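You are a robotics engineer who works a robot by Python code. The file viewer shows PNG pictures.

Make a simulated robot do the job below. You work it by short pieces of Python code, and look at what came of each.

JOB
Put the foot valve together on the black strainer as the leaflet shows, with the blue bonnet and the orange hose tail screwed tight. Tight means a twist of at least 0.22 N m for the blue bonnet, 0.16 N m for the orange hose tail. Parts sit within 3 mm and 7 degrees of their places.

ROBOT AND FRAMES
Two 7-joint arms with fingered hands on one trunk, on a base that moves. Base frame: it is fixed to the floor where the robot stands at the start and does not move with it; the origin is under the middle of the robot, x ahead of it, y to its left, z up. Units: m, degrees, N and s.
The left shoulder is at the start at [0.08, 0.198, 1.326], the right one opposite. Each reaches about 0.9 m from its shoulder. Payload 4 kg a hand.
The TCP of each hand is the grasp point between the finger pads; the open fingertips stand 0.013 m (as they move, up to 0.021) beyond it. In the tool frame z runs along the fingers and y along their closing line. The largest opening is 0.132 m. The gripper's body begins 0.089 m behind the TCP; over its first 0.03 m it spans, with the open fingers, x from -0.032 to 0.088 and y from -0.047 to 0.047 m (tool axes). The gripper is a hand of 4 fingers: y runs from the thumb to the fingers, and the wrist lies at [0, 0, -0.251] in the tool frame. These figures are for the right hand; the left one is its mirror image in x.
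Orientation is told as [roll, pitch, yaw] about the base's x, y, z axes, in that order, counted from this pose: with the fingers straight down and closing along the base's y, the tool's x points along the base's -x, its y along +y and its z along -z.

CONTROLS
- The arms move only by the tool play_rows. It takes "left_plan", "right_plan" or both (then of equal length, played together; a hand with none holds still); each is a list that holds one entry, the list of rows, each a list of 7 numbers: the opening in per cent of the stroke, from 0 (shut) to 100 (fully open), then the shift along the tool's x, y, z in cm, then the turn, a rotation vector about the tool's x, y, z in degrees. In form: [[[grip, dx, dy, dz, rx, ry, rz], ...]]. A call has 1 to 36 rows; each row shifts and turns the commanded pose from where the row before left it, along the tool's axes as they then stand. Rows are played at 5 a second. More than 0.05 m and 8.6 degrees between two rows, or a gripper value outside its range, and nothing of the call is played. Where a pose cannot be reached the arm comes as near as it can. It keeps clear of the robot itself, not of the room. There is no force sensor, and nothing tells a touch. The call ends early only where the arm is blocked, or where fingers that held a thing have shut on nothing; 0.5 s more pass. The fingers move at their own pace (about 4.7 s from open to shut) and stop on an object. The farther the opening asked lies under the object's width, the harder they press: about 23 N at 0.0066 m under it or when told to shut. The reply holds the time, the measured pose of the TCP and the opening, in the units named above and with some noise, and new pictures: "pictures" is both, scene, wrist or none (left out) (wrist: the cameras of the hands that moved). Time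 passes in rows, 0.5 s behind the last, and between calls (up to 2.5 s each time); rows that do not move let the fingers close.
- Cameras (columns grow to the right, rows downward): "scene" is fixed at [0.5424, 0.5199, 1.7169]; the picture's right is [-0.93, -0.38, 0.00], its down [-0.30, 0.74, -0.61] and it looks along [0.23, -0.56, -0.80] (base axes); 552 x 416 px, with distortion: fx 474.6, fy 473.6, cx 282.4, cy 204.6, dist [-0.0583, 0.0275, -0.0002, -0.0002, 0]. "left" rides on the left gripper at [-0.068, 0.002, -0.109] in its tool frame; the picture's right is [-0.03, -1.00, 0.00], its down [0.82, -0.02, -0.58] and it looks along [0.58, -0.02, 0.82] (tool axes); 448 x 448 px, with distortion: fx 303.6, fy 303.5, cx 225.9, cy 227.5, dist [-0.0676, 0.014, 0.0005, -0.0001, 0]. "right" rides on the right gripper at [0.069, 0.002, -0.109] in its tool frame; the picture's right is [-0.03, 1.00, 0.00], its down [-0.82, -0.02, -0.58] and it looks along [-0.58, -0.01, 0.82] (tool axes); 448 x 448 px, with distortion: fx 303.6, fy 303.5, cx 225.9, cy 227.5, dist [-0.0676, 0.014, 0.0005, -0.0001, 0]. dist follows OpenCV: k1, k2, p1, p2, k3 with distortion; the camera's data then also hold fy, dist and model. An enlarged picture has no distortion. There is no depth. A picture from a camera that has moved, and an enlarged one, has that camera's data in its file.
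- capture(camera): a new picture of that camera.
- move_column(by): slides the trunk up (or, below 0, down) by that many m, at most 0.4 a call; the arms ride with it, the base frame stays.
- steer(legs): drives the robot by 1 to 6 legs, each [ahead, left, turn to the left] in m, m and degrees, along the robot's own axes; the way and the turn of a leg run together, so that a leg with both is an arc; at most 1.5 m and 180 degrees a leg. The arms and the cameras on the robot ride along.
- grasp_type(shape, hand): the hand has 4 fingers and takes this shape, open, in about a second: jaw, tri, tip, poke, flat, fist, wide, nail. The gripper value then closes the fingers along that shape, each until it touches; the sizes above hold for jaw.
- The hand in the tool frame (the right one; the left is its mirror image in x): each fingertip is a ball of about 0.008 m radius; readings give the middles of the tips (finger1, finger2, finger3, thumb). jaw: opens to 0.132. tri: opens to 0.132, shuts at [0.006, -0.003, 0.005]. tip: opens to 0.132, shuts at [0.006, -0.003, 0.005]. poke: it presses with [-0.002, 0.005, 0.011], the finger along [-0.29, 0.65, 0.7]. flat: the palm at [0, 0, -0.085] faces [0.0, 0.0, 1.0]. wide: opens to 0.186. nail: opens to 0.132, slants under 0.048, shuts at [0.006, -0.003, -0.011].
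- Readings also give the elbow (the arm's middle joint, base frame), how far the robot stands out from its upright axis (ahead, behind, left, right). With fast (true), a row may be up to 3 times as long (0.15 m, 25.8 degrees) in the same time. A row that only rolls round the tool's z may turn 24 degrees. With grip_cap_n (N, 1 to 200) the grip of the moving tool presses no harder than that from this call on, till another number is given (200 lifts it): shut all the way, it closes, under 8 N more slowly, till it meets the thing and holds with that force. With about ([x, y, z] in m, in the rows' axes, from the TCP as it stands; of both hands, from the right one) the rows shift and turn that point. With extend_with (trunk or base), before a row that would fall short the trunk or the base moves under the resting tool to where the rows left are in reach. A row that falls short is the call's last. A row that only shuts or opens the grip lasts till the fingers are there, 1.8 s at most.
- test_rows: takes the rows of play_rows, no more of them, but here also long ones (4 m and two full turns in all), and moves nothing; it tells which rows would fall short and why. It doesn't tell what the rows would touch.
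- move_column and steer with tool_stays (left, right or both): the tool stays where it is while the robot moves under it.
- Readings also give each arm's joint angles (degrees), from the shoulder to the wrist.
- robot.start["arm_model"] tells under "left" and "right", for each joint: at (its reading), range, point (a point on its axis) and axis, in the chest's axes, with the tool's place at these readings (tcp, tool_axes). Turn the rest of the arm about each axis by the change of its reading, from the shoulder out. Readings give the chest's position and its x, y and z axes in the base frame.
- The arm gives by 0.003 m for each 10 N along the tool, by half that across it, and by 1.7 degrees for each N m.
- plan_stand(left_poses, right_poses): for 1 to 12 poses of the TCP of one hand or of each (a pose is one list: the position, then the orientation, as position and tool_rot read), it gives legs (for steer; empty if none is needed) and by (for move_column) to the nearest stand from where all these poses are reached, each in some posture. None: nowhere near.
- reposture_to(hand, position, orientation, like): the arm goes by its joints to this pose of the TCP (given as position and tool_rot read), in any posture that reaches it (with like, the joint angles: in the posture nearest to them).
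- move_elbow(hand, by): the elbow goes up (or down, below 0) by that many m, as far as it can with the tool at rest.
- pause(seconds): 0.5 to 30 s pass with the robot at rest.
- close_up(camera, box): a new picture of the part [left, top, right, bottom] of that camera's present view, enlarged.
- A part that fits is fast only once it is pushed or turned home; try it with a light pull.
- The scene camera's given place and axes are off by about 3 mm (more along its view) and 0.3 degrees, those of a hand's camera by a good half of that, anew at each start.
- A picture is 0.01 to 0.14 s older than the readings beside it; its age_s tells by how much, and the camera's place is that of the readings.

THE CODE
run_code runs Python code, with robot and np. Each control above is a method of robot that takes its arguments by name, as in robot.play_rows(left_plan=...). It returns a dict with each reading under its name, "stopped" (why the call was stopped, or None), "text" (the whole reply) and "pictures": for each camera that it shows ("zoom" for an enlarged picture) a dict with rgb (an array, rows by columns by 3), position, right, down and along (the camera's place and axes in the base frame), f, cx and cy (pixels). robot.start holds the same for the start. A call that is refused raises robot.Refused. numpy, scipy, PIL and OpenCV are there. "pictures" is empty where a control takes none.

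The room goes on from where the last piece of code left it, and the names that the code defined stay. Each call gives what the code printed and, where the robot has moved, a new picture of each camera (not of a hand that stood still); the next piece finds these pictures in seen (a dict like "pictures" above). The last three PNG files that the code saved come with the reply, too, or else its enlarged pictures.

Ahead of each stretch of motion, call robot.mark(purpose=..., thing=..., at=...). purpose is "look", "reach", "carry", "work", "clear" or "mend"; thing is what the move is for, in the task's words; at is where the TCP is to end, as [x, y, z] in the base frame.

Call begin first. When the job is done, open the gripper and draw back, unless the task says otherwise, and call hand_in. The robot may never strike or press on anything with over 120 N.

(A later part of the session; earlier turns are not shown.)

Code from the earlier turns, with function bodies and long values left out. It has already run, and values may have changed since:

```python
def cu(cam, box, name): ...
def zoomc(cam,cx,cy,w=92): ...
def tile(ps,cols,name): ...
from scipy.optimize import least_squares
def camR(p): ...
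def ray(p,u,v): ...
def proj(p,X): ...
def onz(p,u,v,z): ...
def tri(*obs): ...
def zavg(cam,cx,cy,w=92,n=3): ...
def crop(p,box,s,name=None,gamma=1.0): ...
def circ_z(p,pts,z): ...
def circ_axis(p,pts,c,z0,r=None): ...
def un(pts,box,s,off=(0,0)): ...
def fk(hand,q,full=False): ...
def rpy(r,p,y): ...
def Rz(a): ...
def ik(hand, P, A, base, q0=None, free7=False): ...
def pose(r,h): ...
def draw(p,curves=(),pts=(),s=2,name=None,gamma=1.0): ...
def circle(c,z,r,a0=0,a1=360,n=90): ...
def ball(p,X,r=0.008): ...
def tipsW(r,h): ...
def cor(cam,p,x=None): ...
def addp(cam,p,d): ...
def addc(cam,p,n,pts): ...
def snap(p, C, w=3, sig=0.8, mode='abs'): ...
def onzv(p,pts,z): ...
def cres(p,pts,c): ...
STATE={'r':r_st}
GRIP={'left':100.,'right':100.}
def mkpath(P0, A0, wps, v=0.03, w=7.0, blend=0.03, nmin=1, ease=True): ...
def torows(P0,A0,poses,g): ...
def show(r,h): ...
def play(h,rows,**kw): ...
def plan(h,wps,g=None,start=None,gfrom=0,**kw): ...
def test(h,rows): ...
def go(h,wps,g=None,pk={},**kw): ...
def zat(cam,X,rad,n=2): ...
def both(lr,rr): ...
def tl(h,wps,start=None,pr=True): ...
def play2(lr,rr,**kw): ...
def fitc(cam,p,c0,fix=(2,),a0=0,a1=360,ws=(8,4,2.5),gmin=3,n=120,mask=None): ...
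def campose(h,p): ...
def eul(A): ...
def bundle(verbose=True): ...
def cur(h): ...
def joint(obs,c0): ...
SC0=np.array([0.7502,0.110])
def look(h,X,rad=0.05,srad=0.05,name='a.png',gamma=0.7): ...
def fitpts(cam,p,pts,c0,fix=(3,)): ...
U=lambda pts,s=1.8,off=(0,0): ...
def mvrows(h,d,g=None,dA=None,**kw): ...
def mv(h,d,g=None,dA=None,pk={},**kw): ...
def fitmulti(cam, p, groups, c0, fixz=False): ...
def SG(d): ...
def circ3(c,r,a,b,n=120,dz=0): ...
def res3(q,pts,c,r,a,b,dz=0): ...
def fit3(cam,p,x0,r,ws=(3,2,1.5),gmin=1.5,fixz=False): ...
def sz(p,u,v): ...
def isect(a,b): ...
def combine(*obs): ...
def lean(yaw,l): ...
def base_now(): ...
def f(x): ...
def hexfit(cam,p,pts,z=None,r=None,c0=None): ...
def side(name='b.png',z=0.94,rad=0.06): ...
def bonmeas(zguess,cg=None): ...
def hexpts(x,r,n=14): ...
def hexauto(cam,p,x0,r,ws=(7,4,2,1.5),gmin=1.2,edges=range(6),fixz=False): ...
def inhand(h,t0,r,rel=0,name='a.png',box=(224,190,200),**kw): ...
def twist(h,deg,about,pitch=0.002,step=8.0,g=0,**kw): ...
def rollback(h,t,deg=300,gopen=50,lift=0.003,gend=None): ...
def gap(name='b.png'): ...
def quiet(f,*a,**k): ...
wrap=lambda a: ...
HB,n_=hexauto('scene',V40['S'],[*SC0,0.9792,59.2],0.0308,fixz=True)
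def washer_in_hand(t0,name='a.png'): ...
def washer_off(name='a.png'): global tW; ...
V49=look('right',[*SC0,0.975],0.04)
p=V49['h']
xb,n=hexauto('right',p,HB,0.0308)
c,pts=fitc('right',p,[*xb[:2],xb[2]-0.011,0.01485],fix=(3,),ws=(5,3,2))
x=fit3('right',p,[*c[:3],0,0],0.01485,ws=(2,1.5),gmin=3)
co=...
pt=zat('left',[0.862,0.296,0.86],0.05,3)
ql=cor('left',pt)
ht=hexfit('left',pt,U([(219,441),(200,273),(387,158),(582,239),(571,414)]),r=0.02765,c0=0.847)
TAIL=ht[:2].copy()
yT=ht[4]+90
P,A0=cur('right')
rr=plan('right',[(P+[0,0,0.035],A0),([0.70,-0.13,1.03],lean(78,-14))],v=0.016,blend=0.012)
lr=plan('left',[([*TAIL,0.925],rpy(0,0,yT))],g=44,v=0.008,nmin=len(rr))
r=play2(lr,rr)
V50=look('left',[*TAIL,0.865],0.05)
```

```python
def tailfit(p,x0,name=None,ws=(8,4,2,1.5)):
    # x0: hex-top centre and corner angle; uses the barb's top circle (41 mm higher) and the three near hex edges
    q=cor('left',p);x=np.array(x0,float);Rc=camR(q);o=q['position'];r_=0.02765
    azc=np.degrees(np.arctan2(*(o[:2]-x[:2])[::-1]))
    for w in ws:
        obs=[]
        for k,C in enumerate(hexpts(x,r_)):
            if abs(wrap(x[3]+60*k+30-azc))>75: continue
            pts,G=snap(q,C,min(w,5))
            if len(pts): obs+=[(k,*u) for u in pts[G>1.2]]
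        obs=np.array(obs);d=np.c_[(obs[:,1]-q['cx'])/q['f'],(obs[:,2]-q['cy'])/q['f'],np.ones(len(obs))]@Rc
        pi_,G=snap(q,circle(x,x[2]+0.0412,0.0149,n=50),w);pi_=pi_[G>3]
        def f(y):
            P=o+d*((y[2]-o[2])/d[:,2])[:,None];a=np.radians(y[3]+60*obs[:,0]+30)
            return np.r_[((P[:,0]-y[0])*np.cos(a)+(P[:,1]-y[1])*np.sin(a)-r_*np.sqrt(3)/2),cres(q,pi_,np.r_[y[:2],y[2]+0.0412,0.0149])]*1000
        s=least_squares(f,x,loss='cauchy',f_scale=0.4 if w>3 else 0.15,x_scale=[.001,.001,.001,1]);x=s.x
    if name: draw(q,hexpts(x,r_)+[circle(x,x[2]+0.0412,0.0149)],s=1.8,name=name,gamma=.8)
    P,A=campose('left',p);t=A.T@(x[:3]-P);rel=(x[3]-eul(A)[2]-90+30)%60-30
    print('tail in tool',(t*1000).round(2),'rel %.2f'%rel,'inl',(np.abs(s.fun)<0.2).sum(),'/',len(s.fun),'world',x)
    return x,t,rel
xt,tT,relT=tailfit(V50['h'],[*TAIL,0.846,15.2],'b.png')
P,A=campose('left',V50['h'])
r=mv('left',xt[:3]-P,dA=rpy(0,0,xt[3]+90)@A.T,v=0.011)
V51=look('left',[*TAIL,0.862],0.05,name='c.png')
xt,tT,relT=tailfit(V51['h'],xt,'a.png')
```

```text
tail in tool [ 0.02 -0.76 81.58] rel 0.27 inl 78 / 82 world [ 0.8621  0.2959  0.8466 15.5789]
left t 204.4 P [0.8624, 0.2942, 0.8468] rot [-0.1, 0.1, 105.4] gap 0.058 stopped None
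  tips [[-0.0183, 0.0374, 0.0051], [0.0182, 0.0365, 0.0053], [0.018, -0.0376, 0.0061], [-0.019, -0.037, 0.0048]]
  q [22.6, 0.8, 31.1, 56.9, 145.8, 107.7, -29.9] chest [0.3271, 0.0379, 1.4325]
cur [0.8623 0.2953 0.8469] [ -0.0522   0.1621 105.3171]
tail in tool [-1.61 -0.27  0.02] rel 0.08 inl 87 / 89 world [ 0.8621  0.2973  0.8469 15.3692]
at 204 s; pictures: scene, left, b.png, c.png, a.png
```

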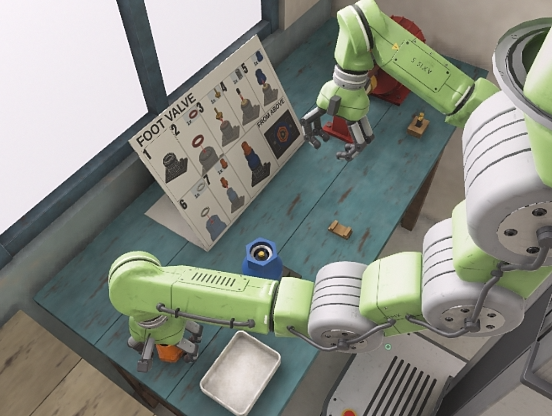

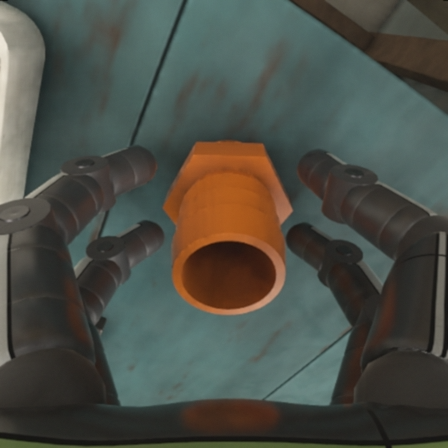

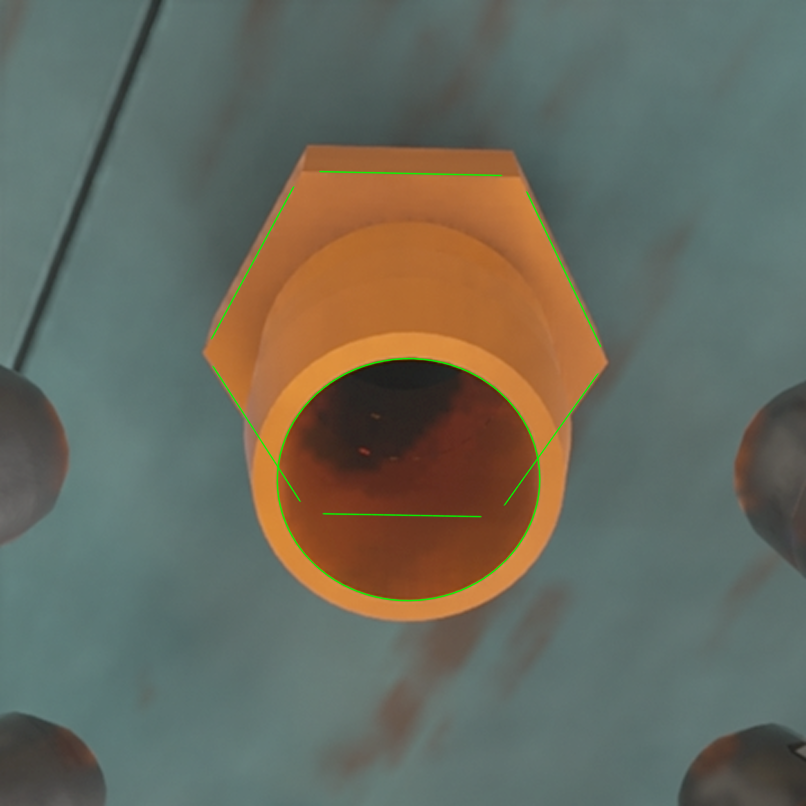

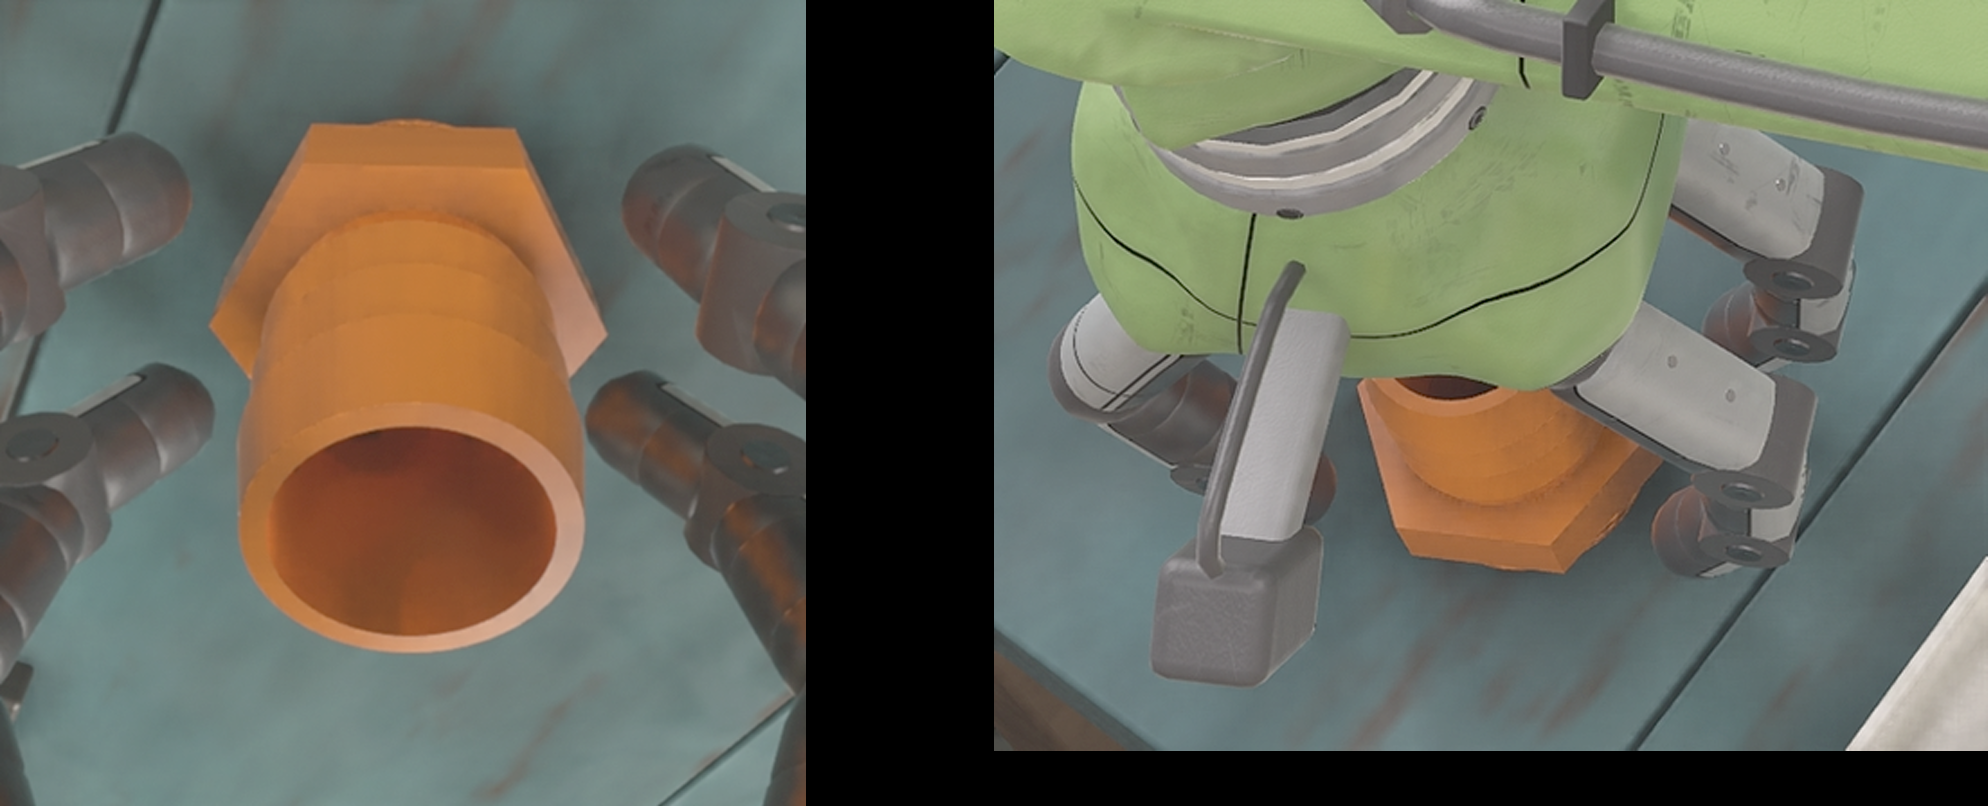

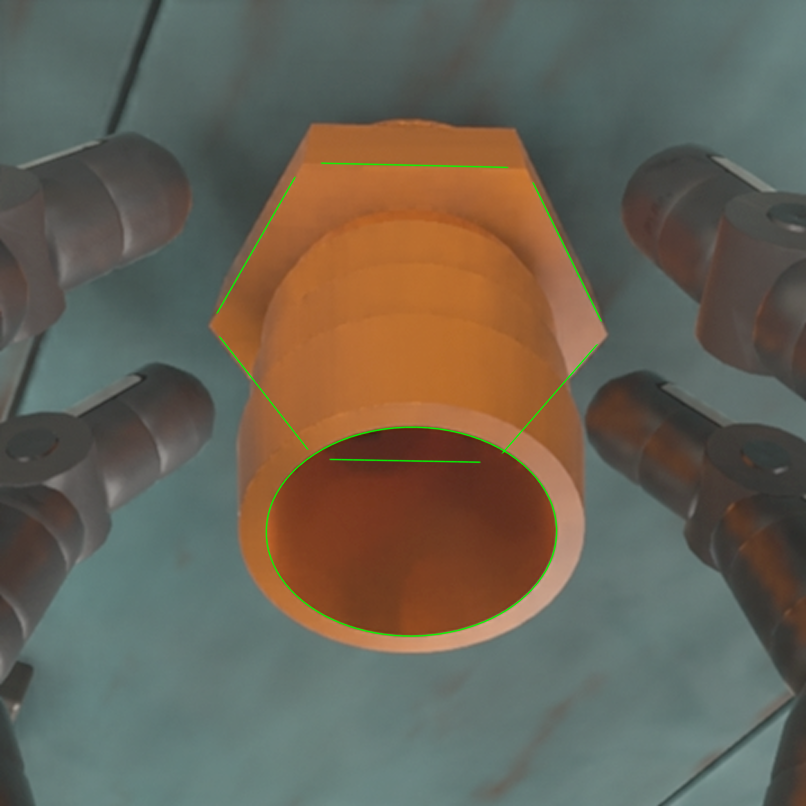

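```python
def tail_in_hand(t0,rel=0,name='a.png',**kw):
    p=zavg('left',228,222,210,2);P,A=campose('left',p)
    return tailfit(p,[*(P+A@np.array(t0)),eul(A)[2]+90+rel],name,**kw)
r=play('left',[[44,-0.12,-0.02,0.03,0,0,0],[0,0,0,0,0,0,0],[0,0,0,0,0,0,0]],grip_cap_n=16)
xt,tT,relT=tail_in_hand([0,0,0])
assert 0.025<r['left_finger_gap']<0.04 and np.linalg.norm(tT)<0.003
robot.mark(purpose='carry',thing='orange hose tail',at=[0.7504,0.1098,1.002])
P,A0=cur('left')
r=go('left',[(P+[0,0,0.03],A0),([0.835,0.24,0.99],rpy(0,0,185)),([0.765,0.135,1.04],rpy(0,0,255)),([0.7504,0.1098,1.028],rpy(0,0,269.4))],start=(P,A0),v=0.016,w=8,blend=0.02)
xt,tT,relT=tail_in_hand(tT,name='c.png')
def side2(name='b.png',z=0.99):
    R=zat('right',[*SC0,z],0.04,3);S=zat('scene',[*SC0,z],0.04,3)
    tile([draw(R,s=1.8,gamma=.7),draw(S,s=1.8,gamma=.7)],2,name);return R,S
V52=dict(zip('RS',side2()));V52['h']=zat('left',[*SC0,0.985],0.05);draw(V52['h'],s=1.8,gamma=.7,name='a.png');None
```

```text
left t 206.3 P [0.8623, 0.295, 0.8456] rot [0.0, 0.2, 105.2] gap 0.0315 stopped None
  tips [[-0.0179, 0.0249, 0.0052], [0.0177, 0.0239, 0.0041], [0.018, -0.0214, 0.0049], [-0.0189, -0.0208, 0.0053]]
  q [22.8, 0.7, 31.1, 57.0, 145.9, 107.6, -30.1] chest [0.3272, 0.0379, 1.4325]
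tail in tool [ 0.16  1.48 -1.35] rel 0.60 inl 70 / 78 world [  0.8606   0.2957   0.846  195.9427]
left t 211.8 P [0.7525, 0.1068, 1.0274] rot [0.0, 0.4, -90.5] gap 0.0315 stopped None
  tips [[-0.0179, 0.0249, 0.0052], [0.0177, 0.0239, 0.0041], [0.018, -0.0214, 0.0049], [-0.0189, -0.0208, 0.0053]]
  q [-7.7, -29.9, 64.0, 84.0, 104.5, 164.8, 123.6] chest [0.3255, 0.0369, 1.4326]
tail in tool [ 0.32  1.5  -1.21] rel 0.56 inl 69 / 70 world [ 0.7524  0.1074  1.029  -0.1183]
at 212 s; pictures: scene, left, c.png, b.png, a.png
```

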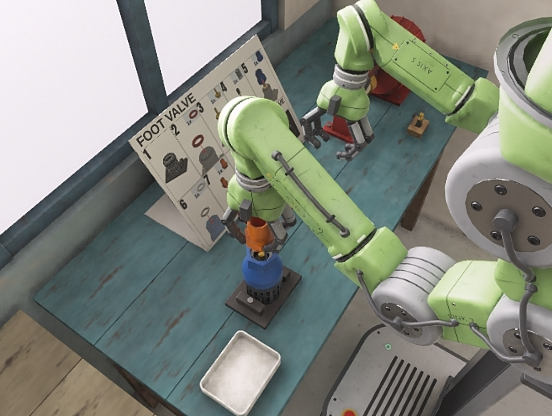

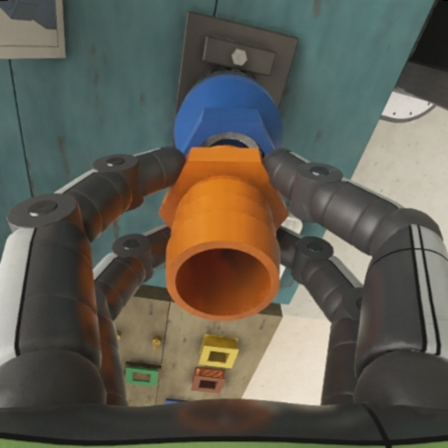

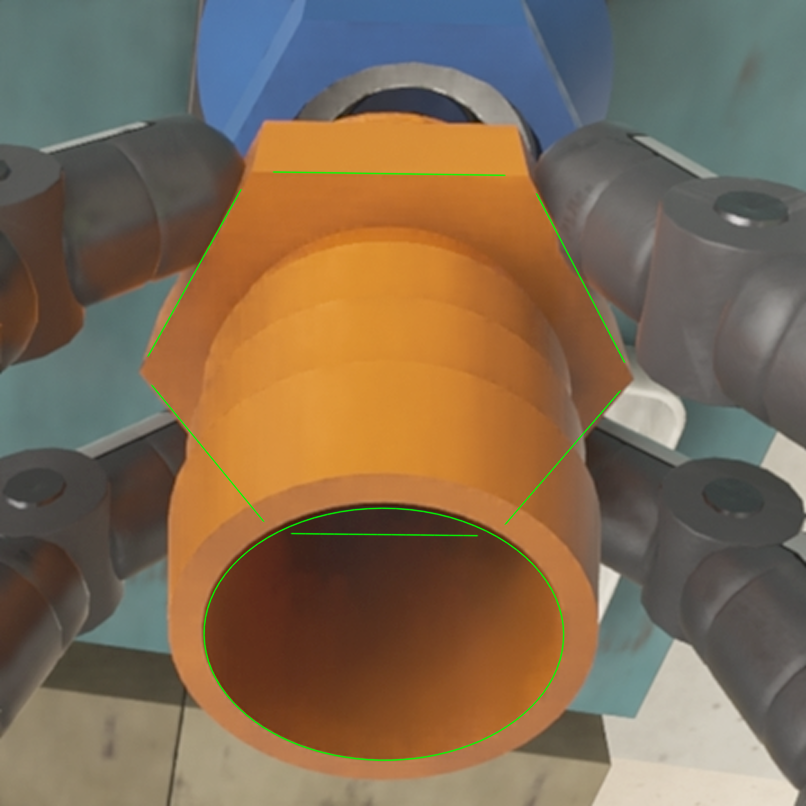

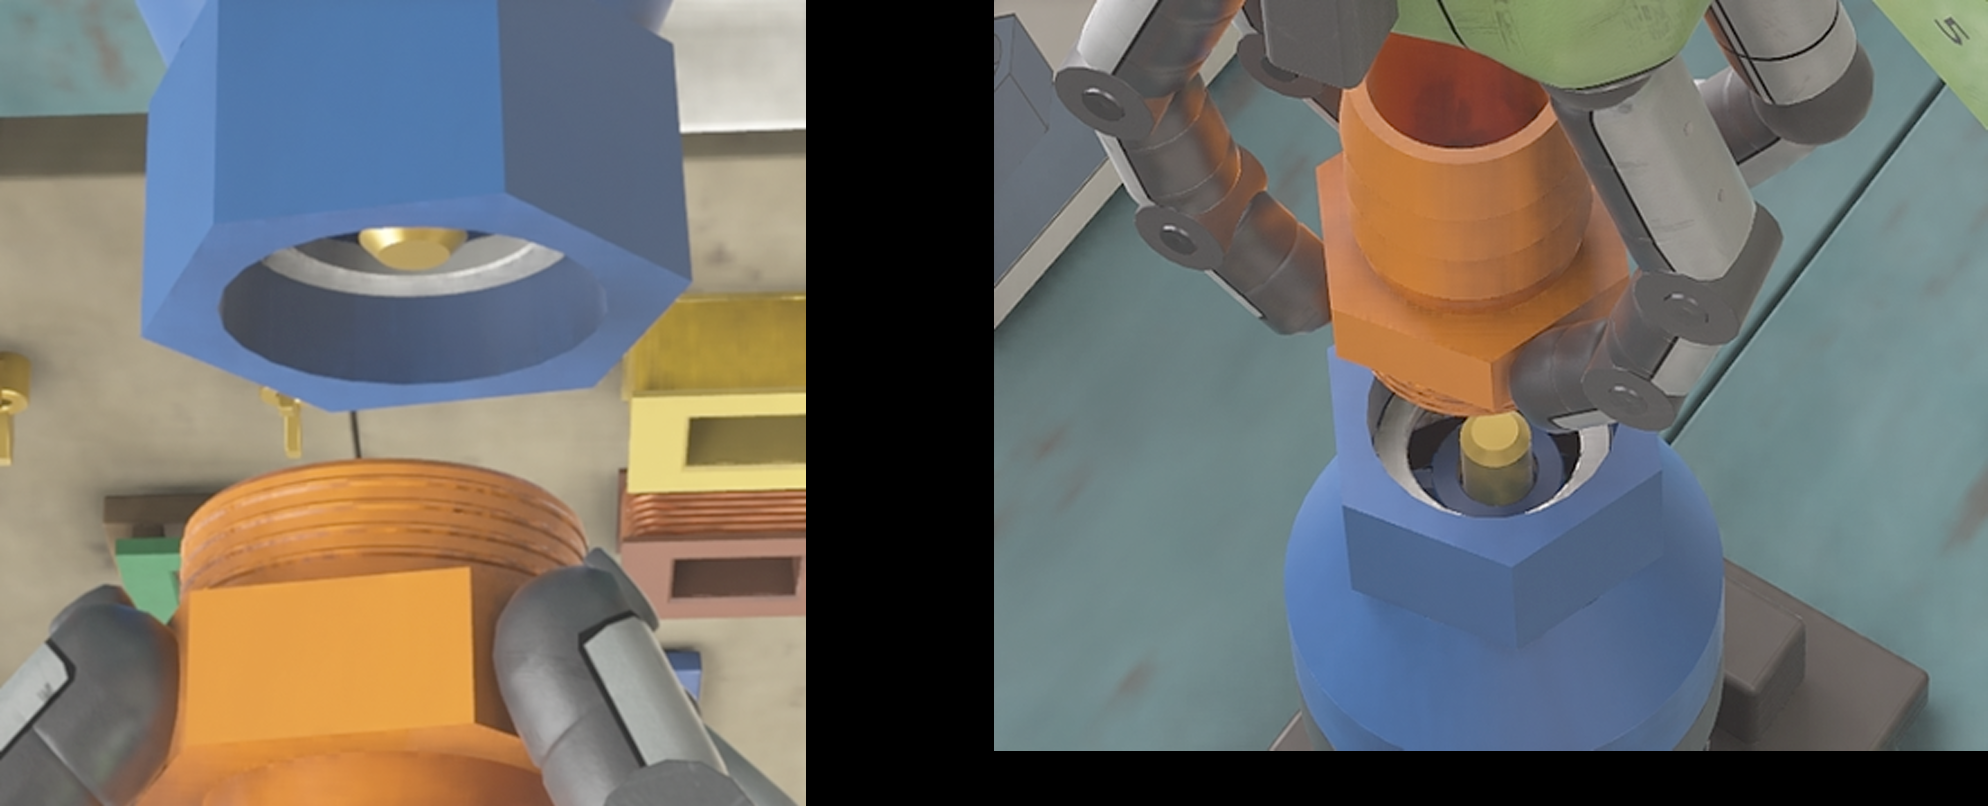

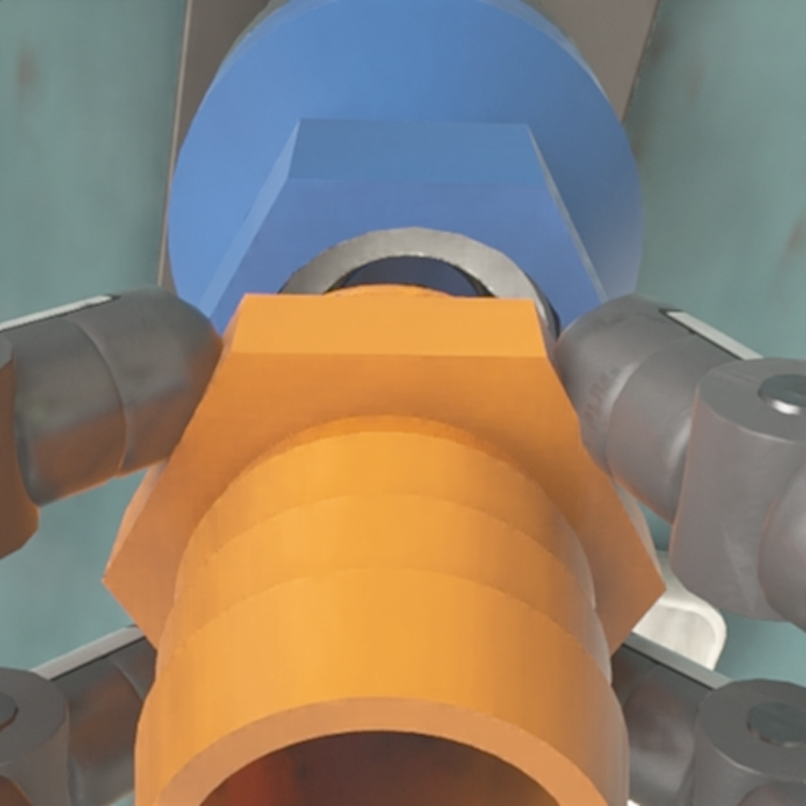

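```python
print(cur('left')); print(HB,tT)
```

```text
(array([0.7513, 0.107 , 1.0277]), array([[ 0.011 ,  0.9999, -0.0012],
       [ 0.9999, -0.011 ,  0.0083],
       [ 0.0083, -0.0013, -1.    ]]))
[ 0.7504  0.1098  0.9792 59.3948] [ 0.0003  0.0015 -0.0012]
at 212 s; pictures: none, as the robot has not moved
```

```python
R,S=side2('b.png',z=0.998)
x,t,rel=tail_in_hand(tT,0.56,'a.png')
print(R['position'],S['position'])
```

```text
tail in tool [ 0.31  1.5  -1.21] rel 0.54 inl 69 / 70 world [ 0.7524  0.1073  1.029  -0.1393]
[ 0.6779 -0.2204  1.1196] [0.5424 0.5199 1.7169]
at 212 s; pictures: b.png, a.png
```

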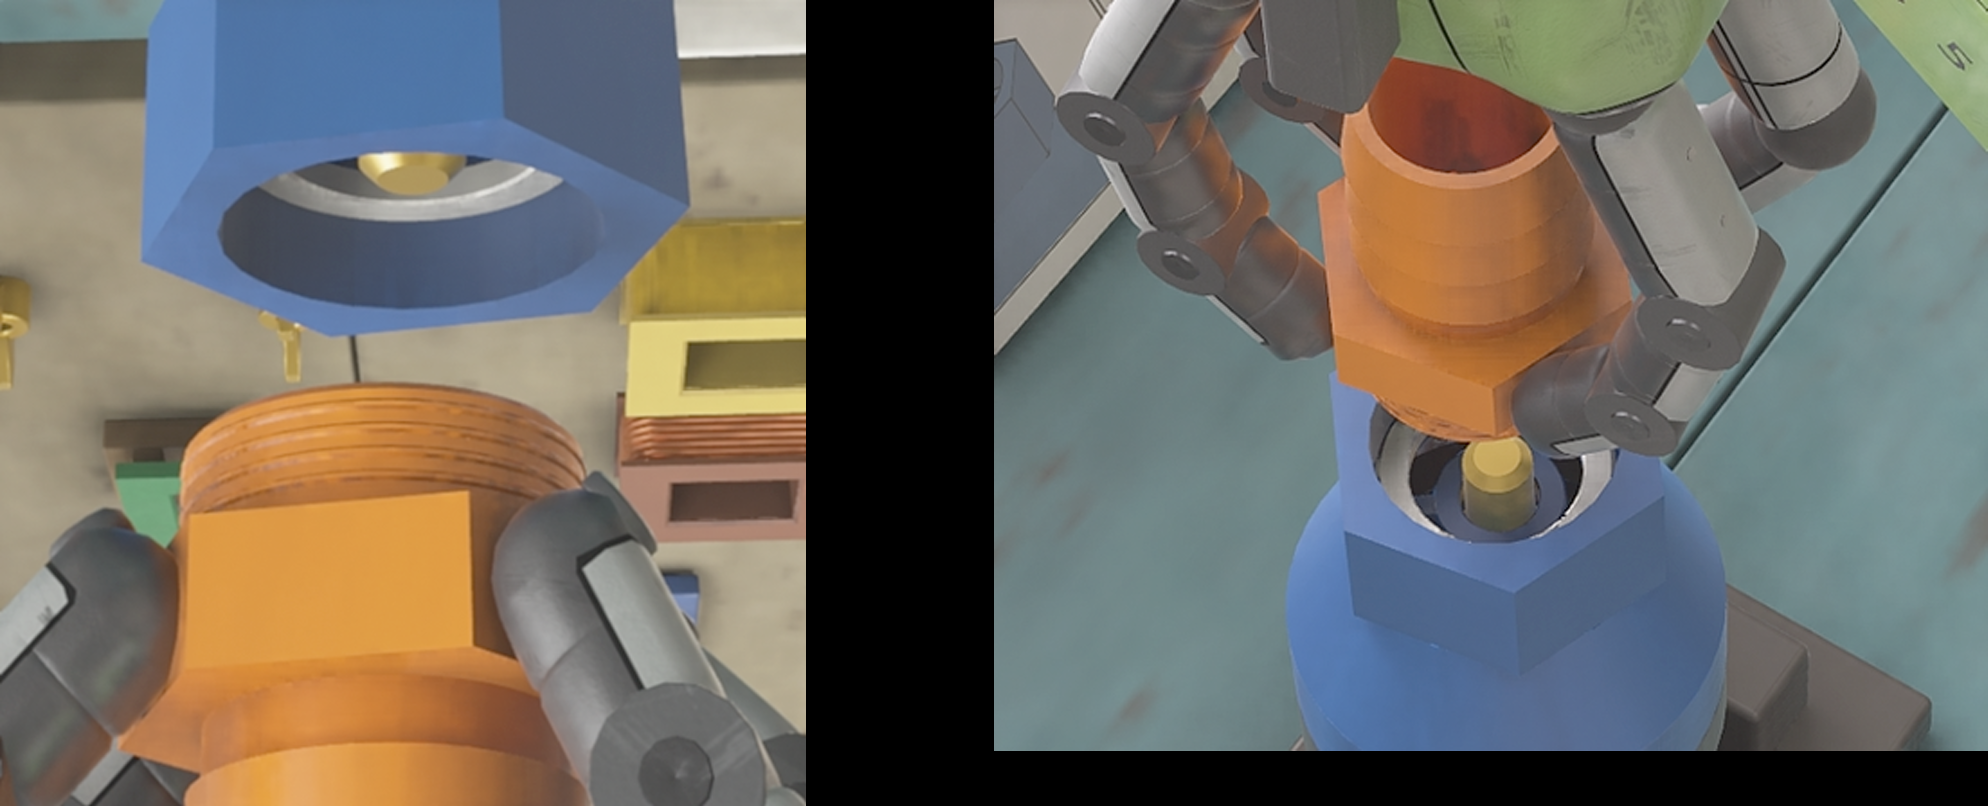

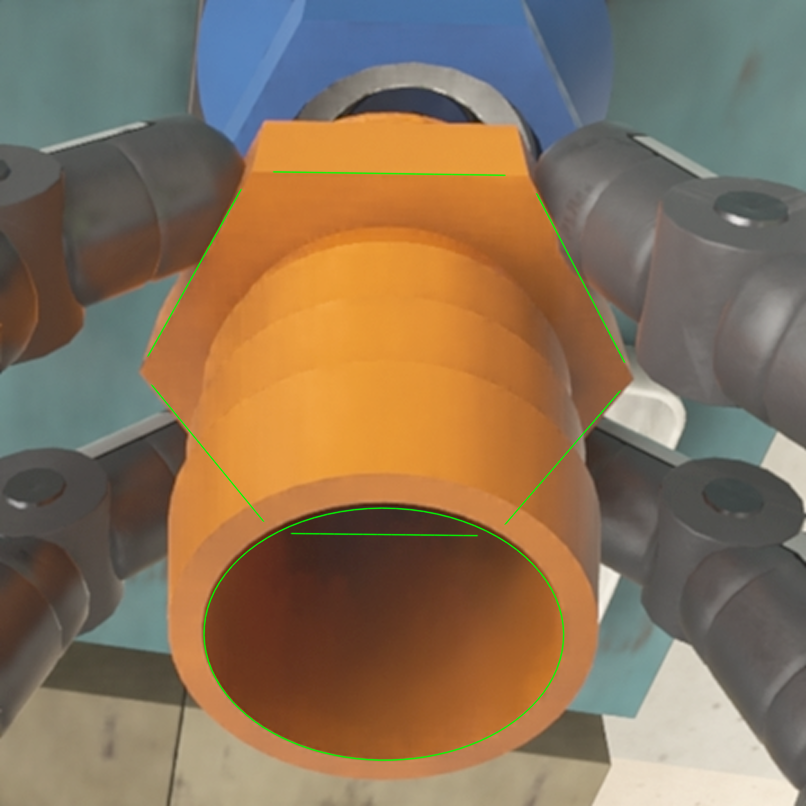

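```python
bR=hexfit('right',R,U([(143,261),(213,151),(503,117),(689,207),(592,311),(331,336)]),r=0.0308,c0=0.979)
bR2=hexfit('right',R,U([(143,261),(213,151),(503,117),(689,207),(592,311),(331,336)]),z=HB[2])
tR=hexfit('right',R,U([(187,674),(472,646),(121,747)]),z=1.029)
cb,_=fitc('right',R,[*bR2[:2],HB[2],0.0213],fix=(2,))
ct,_=fitc('right',R,[*x[:2],1.029-0.0265,0.0198],fix=(2,),a0=-101-80,a1=-101+80)
bS=hexfit('scene',S,U([(1344,530),(1515,592),(1663,497),(1331,376)],1.8,(994,0)),z=HB[2])
tS=hexfit('scene',S,U([(1332,333),(1494,385),(1320,193),(1631,303)],1.8,(994,0)),z=1.029)
print('R',(tR[:2]-bR2[:2])*1000,(ct[:2]-cb[:2])*1000,'S',(tS[:2]-bS[:2])*1000)
print(combine((R['position'],ct[:2]-cb[:2]),(S['position'],tS[:2]-bS[:2]))*1000)
q=cor('right',R)
draw(q,[circle(cb,cb[2],cb[3]),circle(ct,ct[2],ct[3])],s=1.8,name='b.png',gamma=.7)
H=zat('left',[*SC0,HB[2]],0.045,2)
draw(cor('left',H),hexpts(HB,0.0308)+[circle(HB,HB[2],0.0213)],s=1.8,name='a.png',gamma=.7)
```

```text
hex [0.7489 0.1109] z 0.9799 r 0.0308 ang 59.5 e 0.19
  hex [0.7493 0.1125] z 0.9792 r 0.0310 ang 59.5 e 0.19
  hex [0.7524 0.1159] z 1.0290 r 0.0289 ang 0.8 e 0.00
  fit [0.7494 0.1124 0.9792 0.0214] inl 102 / 112 rms 0.087
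  fit [0.7531 0.1116 1.0025 0.0196] inl 77 / 99 rms 0.096
  hex [0.7501 0.1101] z 0.9792 r 0.0307 ang 59.3 e 0.12
  hex [0.7537 0.1059] z 1.0290 r 0.0275 ang 59.7 e 0.36
R [3.1212 3.3391] [ 3.6833 -0.8282] S [ 3.5874 -4.1319]
[ 3.1494 -3.2679]
at 212 s; pictures: b.png, a.png
```

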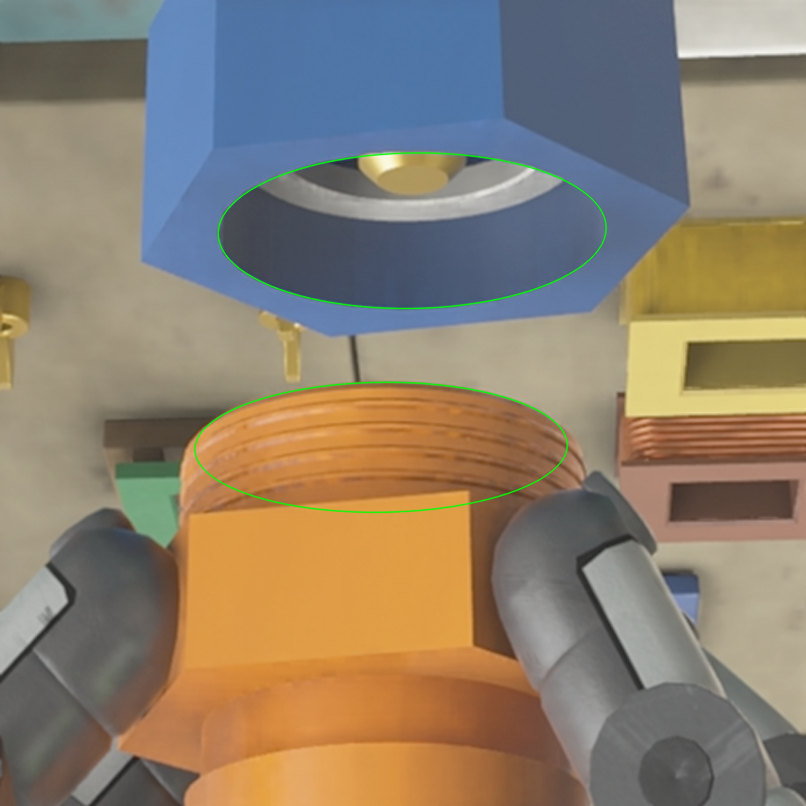

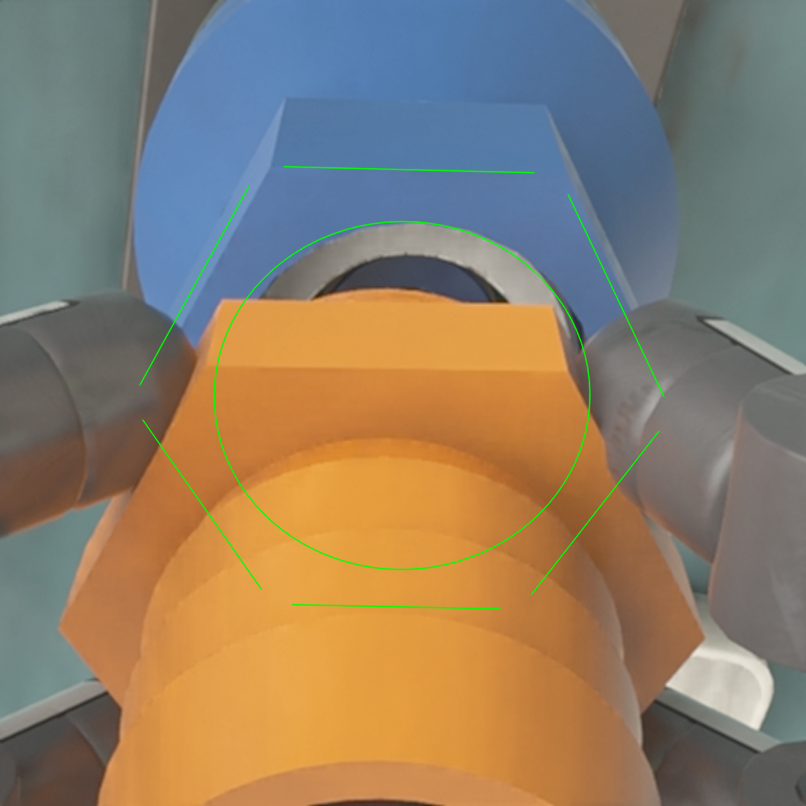

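```python
robot.mark(purpose='carry',thing='orange hose tail',at=[0.7485,0.110,1.000])
P,A=cur('left');e=eul(A);print(P,e)
dA=rpy(0,0,e[2])@A.T
r=mv('left',[-0.0031,0.0032,-0.0195],dA=dA,v=0.03)
R,S=side2('b.png',z=0.99)
x,t,rel=tail_in_hand(tT,0.56,'a.png')
```

```text
[0.7513 0.107  1.0277] [ -0.0745   0.4742 -90.6323]
left t 212.7 P [0.7501, 0.1113, 1.0075] rot [0.1, -0.1, -90.6] gap 0.0315 stopped None
  tips [[-0.0179, 0.0249, 0.0052], [0.0177, 0.0239, 0.0041], [0.018, -0.0214, 0.0049], [-0.0189, -0.0208, 0.0053]]
  q [-6.9, -30.1, 60.6, 85.6, 112.7, 156.4, 130.7] chest [0.3261, 0.038, 1.4309]
tail in tool [ 0.29  1.44 -1.4 ] rel 0.48 inl 87 / 87 world [ 0.7507  0.1114  1.0102 -0.1291]
at 213 s; pictures: scene, left, b.png, a.png
```

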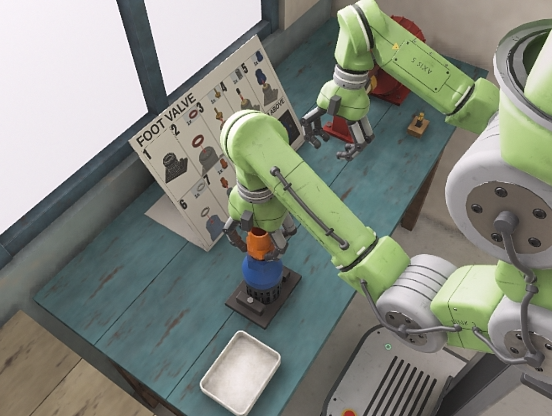

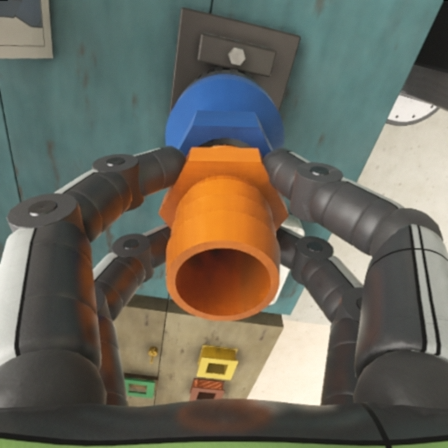

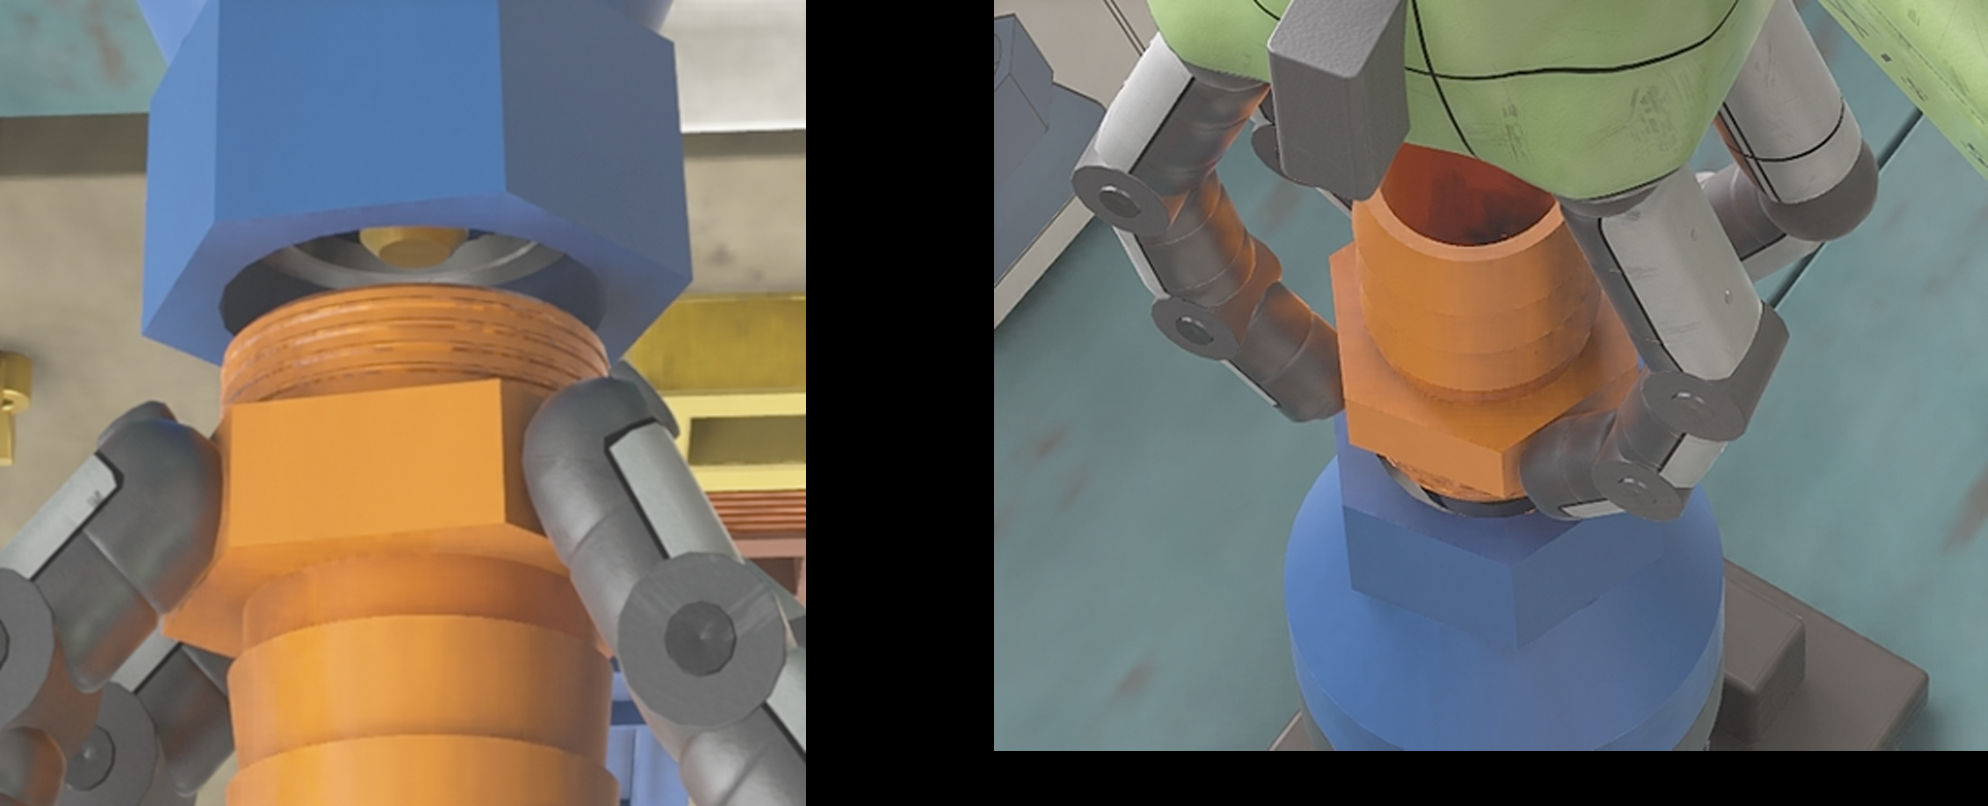

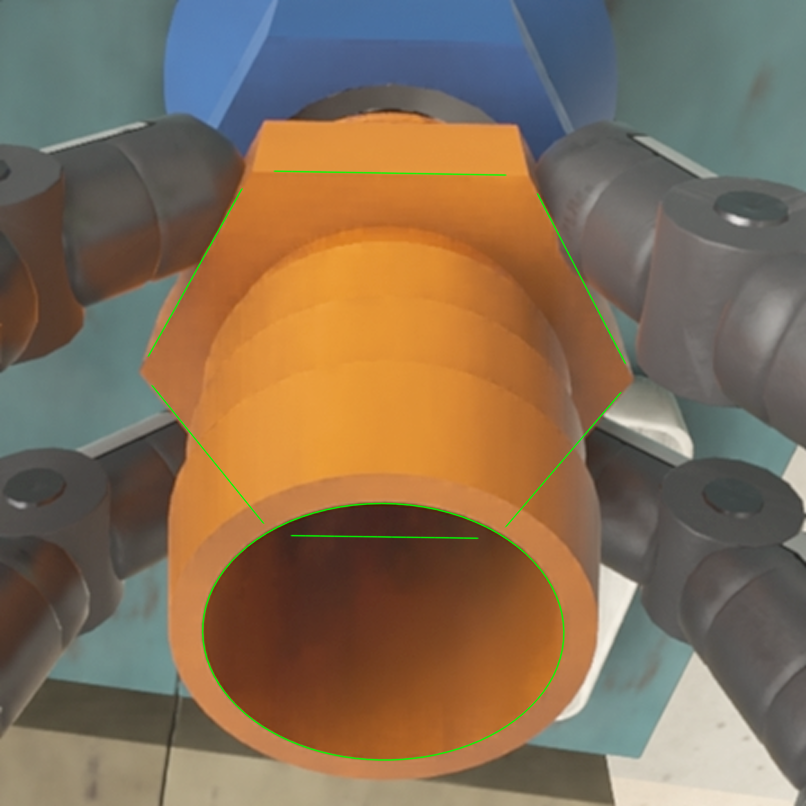

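```python
bR2=hexfit('right',R,U([(143,333),(216,223),(507,190),(692,279)]),z=HB[2])
ct,_=fitc('right',R,[*bR2[:2],x[2]-0.0265,0.0196],fix=(2,3),a0=-101-80,a1=-101+80)
bS=hexfit('scene',S,U([(1343,505),(1514,567)],1.8,(994,0)).tolist()+[proj(cor('scene',S),[HB[0]+0.0308*np.cos(np.radians(179.4)),HB[1]+0.0308*np.sin(np.radians(179.4)),HB[2]])[0].tolist()],z=HB[2])
qS=cor('scene',S)
def corner_c(q,pts,z,r,angs):
    return np.array([onz(q,*u,z)[:2]-r*np.array([np.cos(np.radians(a)),np.sin(np.radians(a))]) for u,a in zip(pts,angs)])
cb=corner_c(qS,U([(1343,505),(1514,567)],1.8,(994,0)),HB[2],0.0308,[59.4,119.4]);print(cb)
ctS=corner_c(qS,U([(1330,260),(1343,399),(1502,453)],1.8,(994,0)),x[2],0.02765,[0,60,120]);print(ctS)
ctS2=corner_c(qS,U([(1350,443),(1504,498)],1.8,(994,0)),x[2]-0.014,0.02765,[60,120]);print(ctS2)
print('R',(ct[:2]-bR2[:2])*1000,'S',(ctS.mean(0)-cb.mean(0))*1000,(ctS2.mean(0)-cb.mean(0))*1000)
print(combine((R['position'],ct[:2]-bR2[:2]),(S['position'],np.r_[ctS,ctS2].mean(0)-cb.mean(0)))*1000)
H=zavg('left',228,200,240,3)
P,A=campose('left',H)
xt,t,rel=tailfit(H,[*(P+A@np.array(t)),eul(A)[2]+90+rel],None)
xb,n=hexauto('left',H,HB,0.0308,edges=(3,4,5,2),fixz=True);print(xb,n,(xt[:2]-xb[:2])*1000)
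draw(cor('left',H),hexpts(xb,0.0308)+[circle(xb,HB[2],0.0213)],s=1.8,name='a.png',gamma=.7)
```

```text
hex [0.7492 0.1119] z 0.9792 r 0.0308 ang 59.4 e 0.16
  fit [0.7496 0.1141 0.9837 0.0196] inl 49 / 101 rms 0.089
Traceback (most recent call last):
  File "code108", line 4, in <module>
    bS=hexfit('scene',S,U([(1343,505),(1514,567)],1.8,(994,0)).tolist()+[proj(cor('scene',S),[HB[0]+0.0308*np.cos(np.radians(179.4)),HB[1]+0.0308*np.sin(np.radians(179.4)),HB[2]])[0].tolist()],z=HB[2])
                        ^^^^^^^^^^^^^^^^^^^^^^^^^^^^^^^^^^^^^^^^^^^^^
AttributeError: 'list' object has no attribute 'tolist'
at 213 s; pictures: none, as the robot has not moved
```

```python
qS=cor('scene',S)
def corner_c(q,pts,z,r,angs):
    return np.array([onz(q,*u,z)[:2]-r*np.array([np.cos(np.radians(a)),np.sin(np.radians(a))]) for u,a in zip(pts,angs)])
cb=corner_c(qS,U([(1343,505),(1514,567)],1.8,(994,0)),HB[2],0.0308,[59.4,119.4]);print(cb)
ctS=corner_c(qS,U([(1330,260),(1343,399),(1502,453)],1.8,(994,0)),x[2],0.02765,[0,60,120]);print(ctS)
ctS2=corner_c(qS,U([(1350,443),(1504,498)],1.8,(994,0)),x[2]-0.014,0.02765,[60,120]);print(ctS2)
print('R',(ct[:2]-bR2[:2])*1000,'S',(ctS.mean(0)-cb.mean(0))*1000,(ctS2.mean(0)-cb.mean(0))*1000)
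print(combine((R['position'],ct[:2]-bR2[:2]),(S['position'],np.r_[ctS,ctS2].mean(0)-cb.mean(0)))*1000)
H=zavg('left',228,200,240,3)
P,A=campose('left',H)
xt,t,rel=tailfit(H,[*(P+A@np.array(t)),eul(A)[2]+90+rel],None)
xb,n=hexauto('left',H,HB,0.0308,edges=(5,0,1),fixz=True);print(xb,n,(xt[:2]-xb[:2])*1000)
draw(cor('left',H),hexpts(xb,0.0308)+[circle(xb,HB[2],0.0213)],s=1.8,name='a.png',gamma=.7)
```

```text
[[0.7502 0.1099]
 [0.75   0.1097]]
[[0.7503 0.1109]
 [0.7509 0.1106]
 [0.7507 0.1102]]
[[0.7508 0.1102]
 [0.7509 0.1103]]
R [0.4215 2.1728] S [0.5812 0.7458] [0.7193 0.4169]
[0.2479 1.3807]
tail in tool [ 0.27  1.46 -1.42] rel 0.60 inl 84 / 87 world [ 0.7507  0.1114  1.0103 -0.0064]
[ 0.7519  0.1116  0.9792 60.2491] 10 [-1.1744 -0.1926]
at 213 s; pictures: a.png
```

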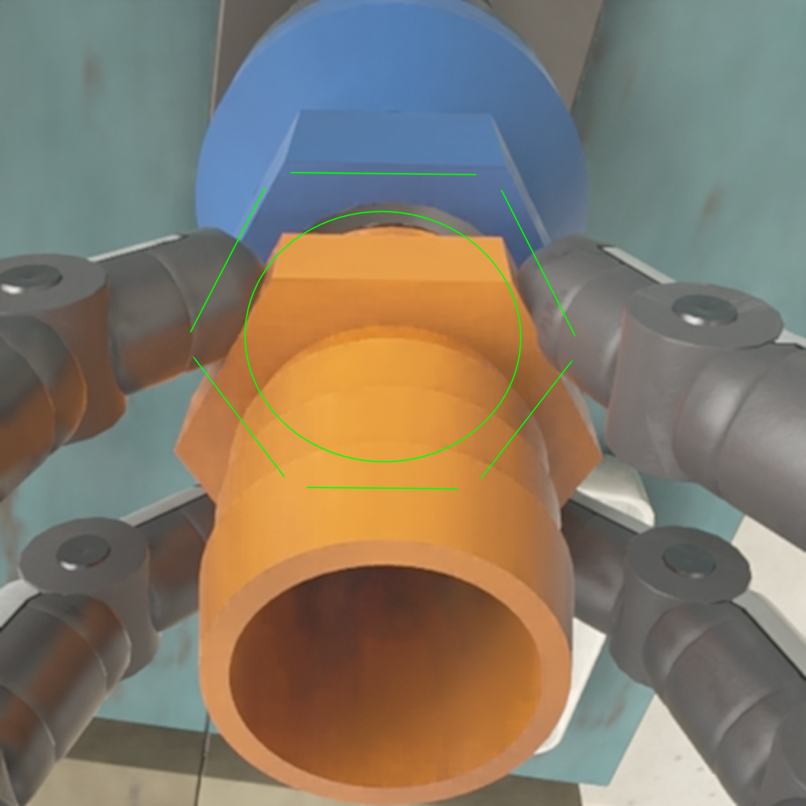

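```python
qH=cor('left',H)
cbH=corner_c(qH,U([(285,162),(503,166)]),HB[2],0.0308,[299.4,239.4]);print(cbH)
ctH=corner_c(qH,U([(282,233),(502,238)]),xt[2]-0.014,0.02765,[300,240]);print(ctH)
xb,n=hexauto('left',H,np.r_[cbH.mean(0),HB[2],59.4],0.0308,edges=(2,3,4),fixz=True,ws=(2,1.5),gmin=0.5);print(xb,n,(xt[:2]-xb[:2])*1000,(ctH.mean(0)-cbH.mean(0))*1000)
draw(qH,hexpts(xb,0.0308)+[circle(xb,HB[2],0.0213)],s=1.8,name='a.png',gamma=.7)
```

```text
[[0.7505 0.1104]
 [0.751  0.1102]]
[[0.7507 0.1114]
 [0.7504 0.1116]]
[ 0.7506  0.1101  0.9792 59.258 ] 29 [0.1423 1.2679] [-0.1359  1.1609]
at 213 s; pictures: a.png
```

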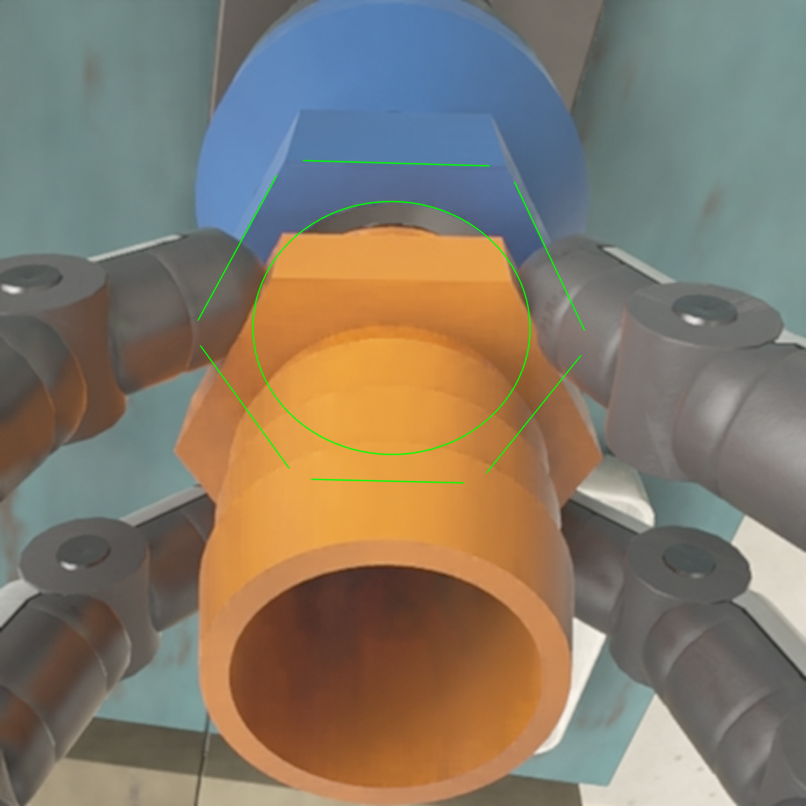

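```python
P,A=cur('left')
d1=A.T@np.array([-0.0001,-0.00125,-0.001])*100
rows=[[0,*map(float,d1),0,0,0]]+[[0,0,0,0.15,0,0,0]]*5
z0=P[2]
r=play('left',rows)
R,S=side2('b.png',z=0.99)
x,t,rel=tail_in_hand(t,rel,'a.png')
print('moved',(z0-cur('left')[0][2])*1000,'of 8.5')
```

```text
left t 214.4 P [0.7491, 0.1102, 1.0011] rot [0.1, -0.1, -90.6] gap 0.0315 stopped None
  tips [[-0.0176, 0.0244, 0.0044], [0.0177, 0.0239, 0.0041], [0.018, -0.0214, 0.0049], [-0.0189, -0.0208, 0.0053]]
  q [-7.1, -30.0, 59.1, 85.1, 117.2, 151.2, 135.4] chest [0.3259, 0.0373, 1.4365]
tail in tool [ 0.42  1.27 -1.46] rel 0.08 inl 86 / 86 world [ 0.7501  0.1088  1.0031 -0.6397]
moved 7.005087513861197 of 8.5
at 214 s; pictures: scene, left, b.png, a.png
```

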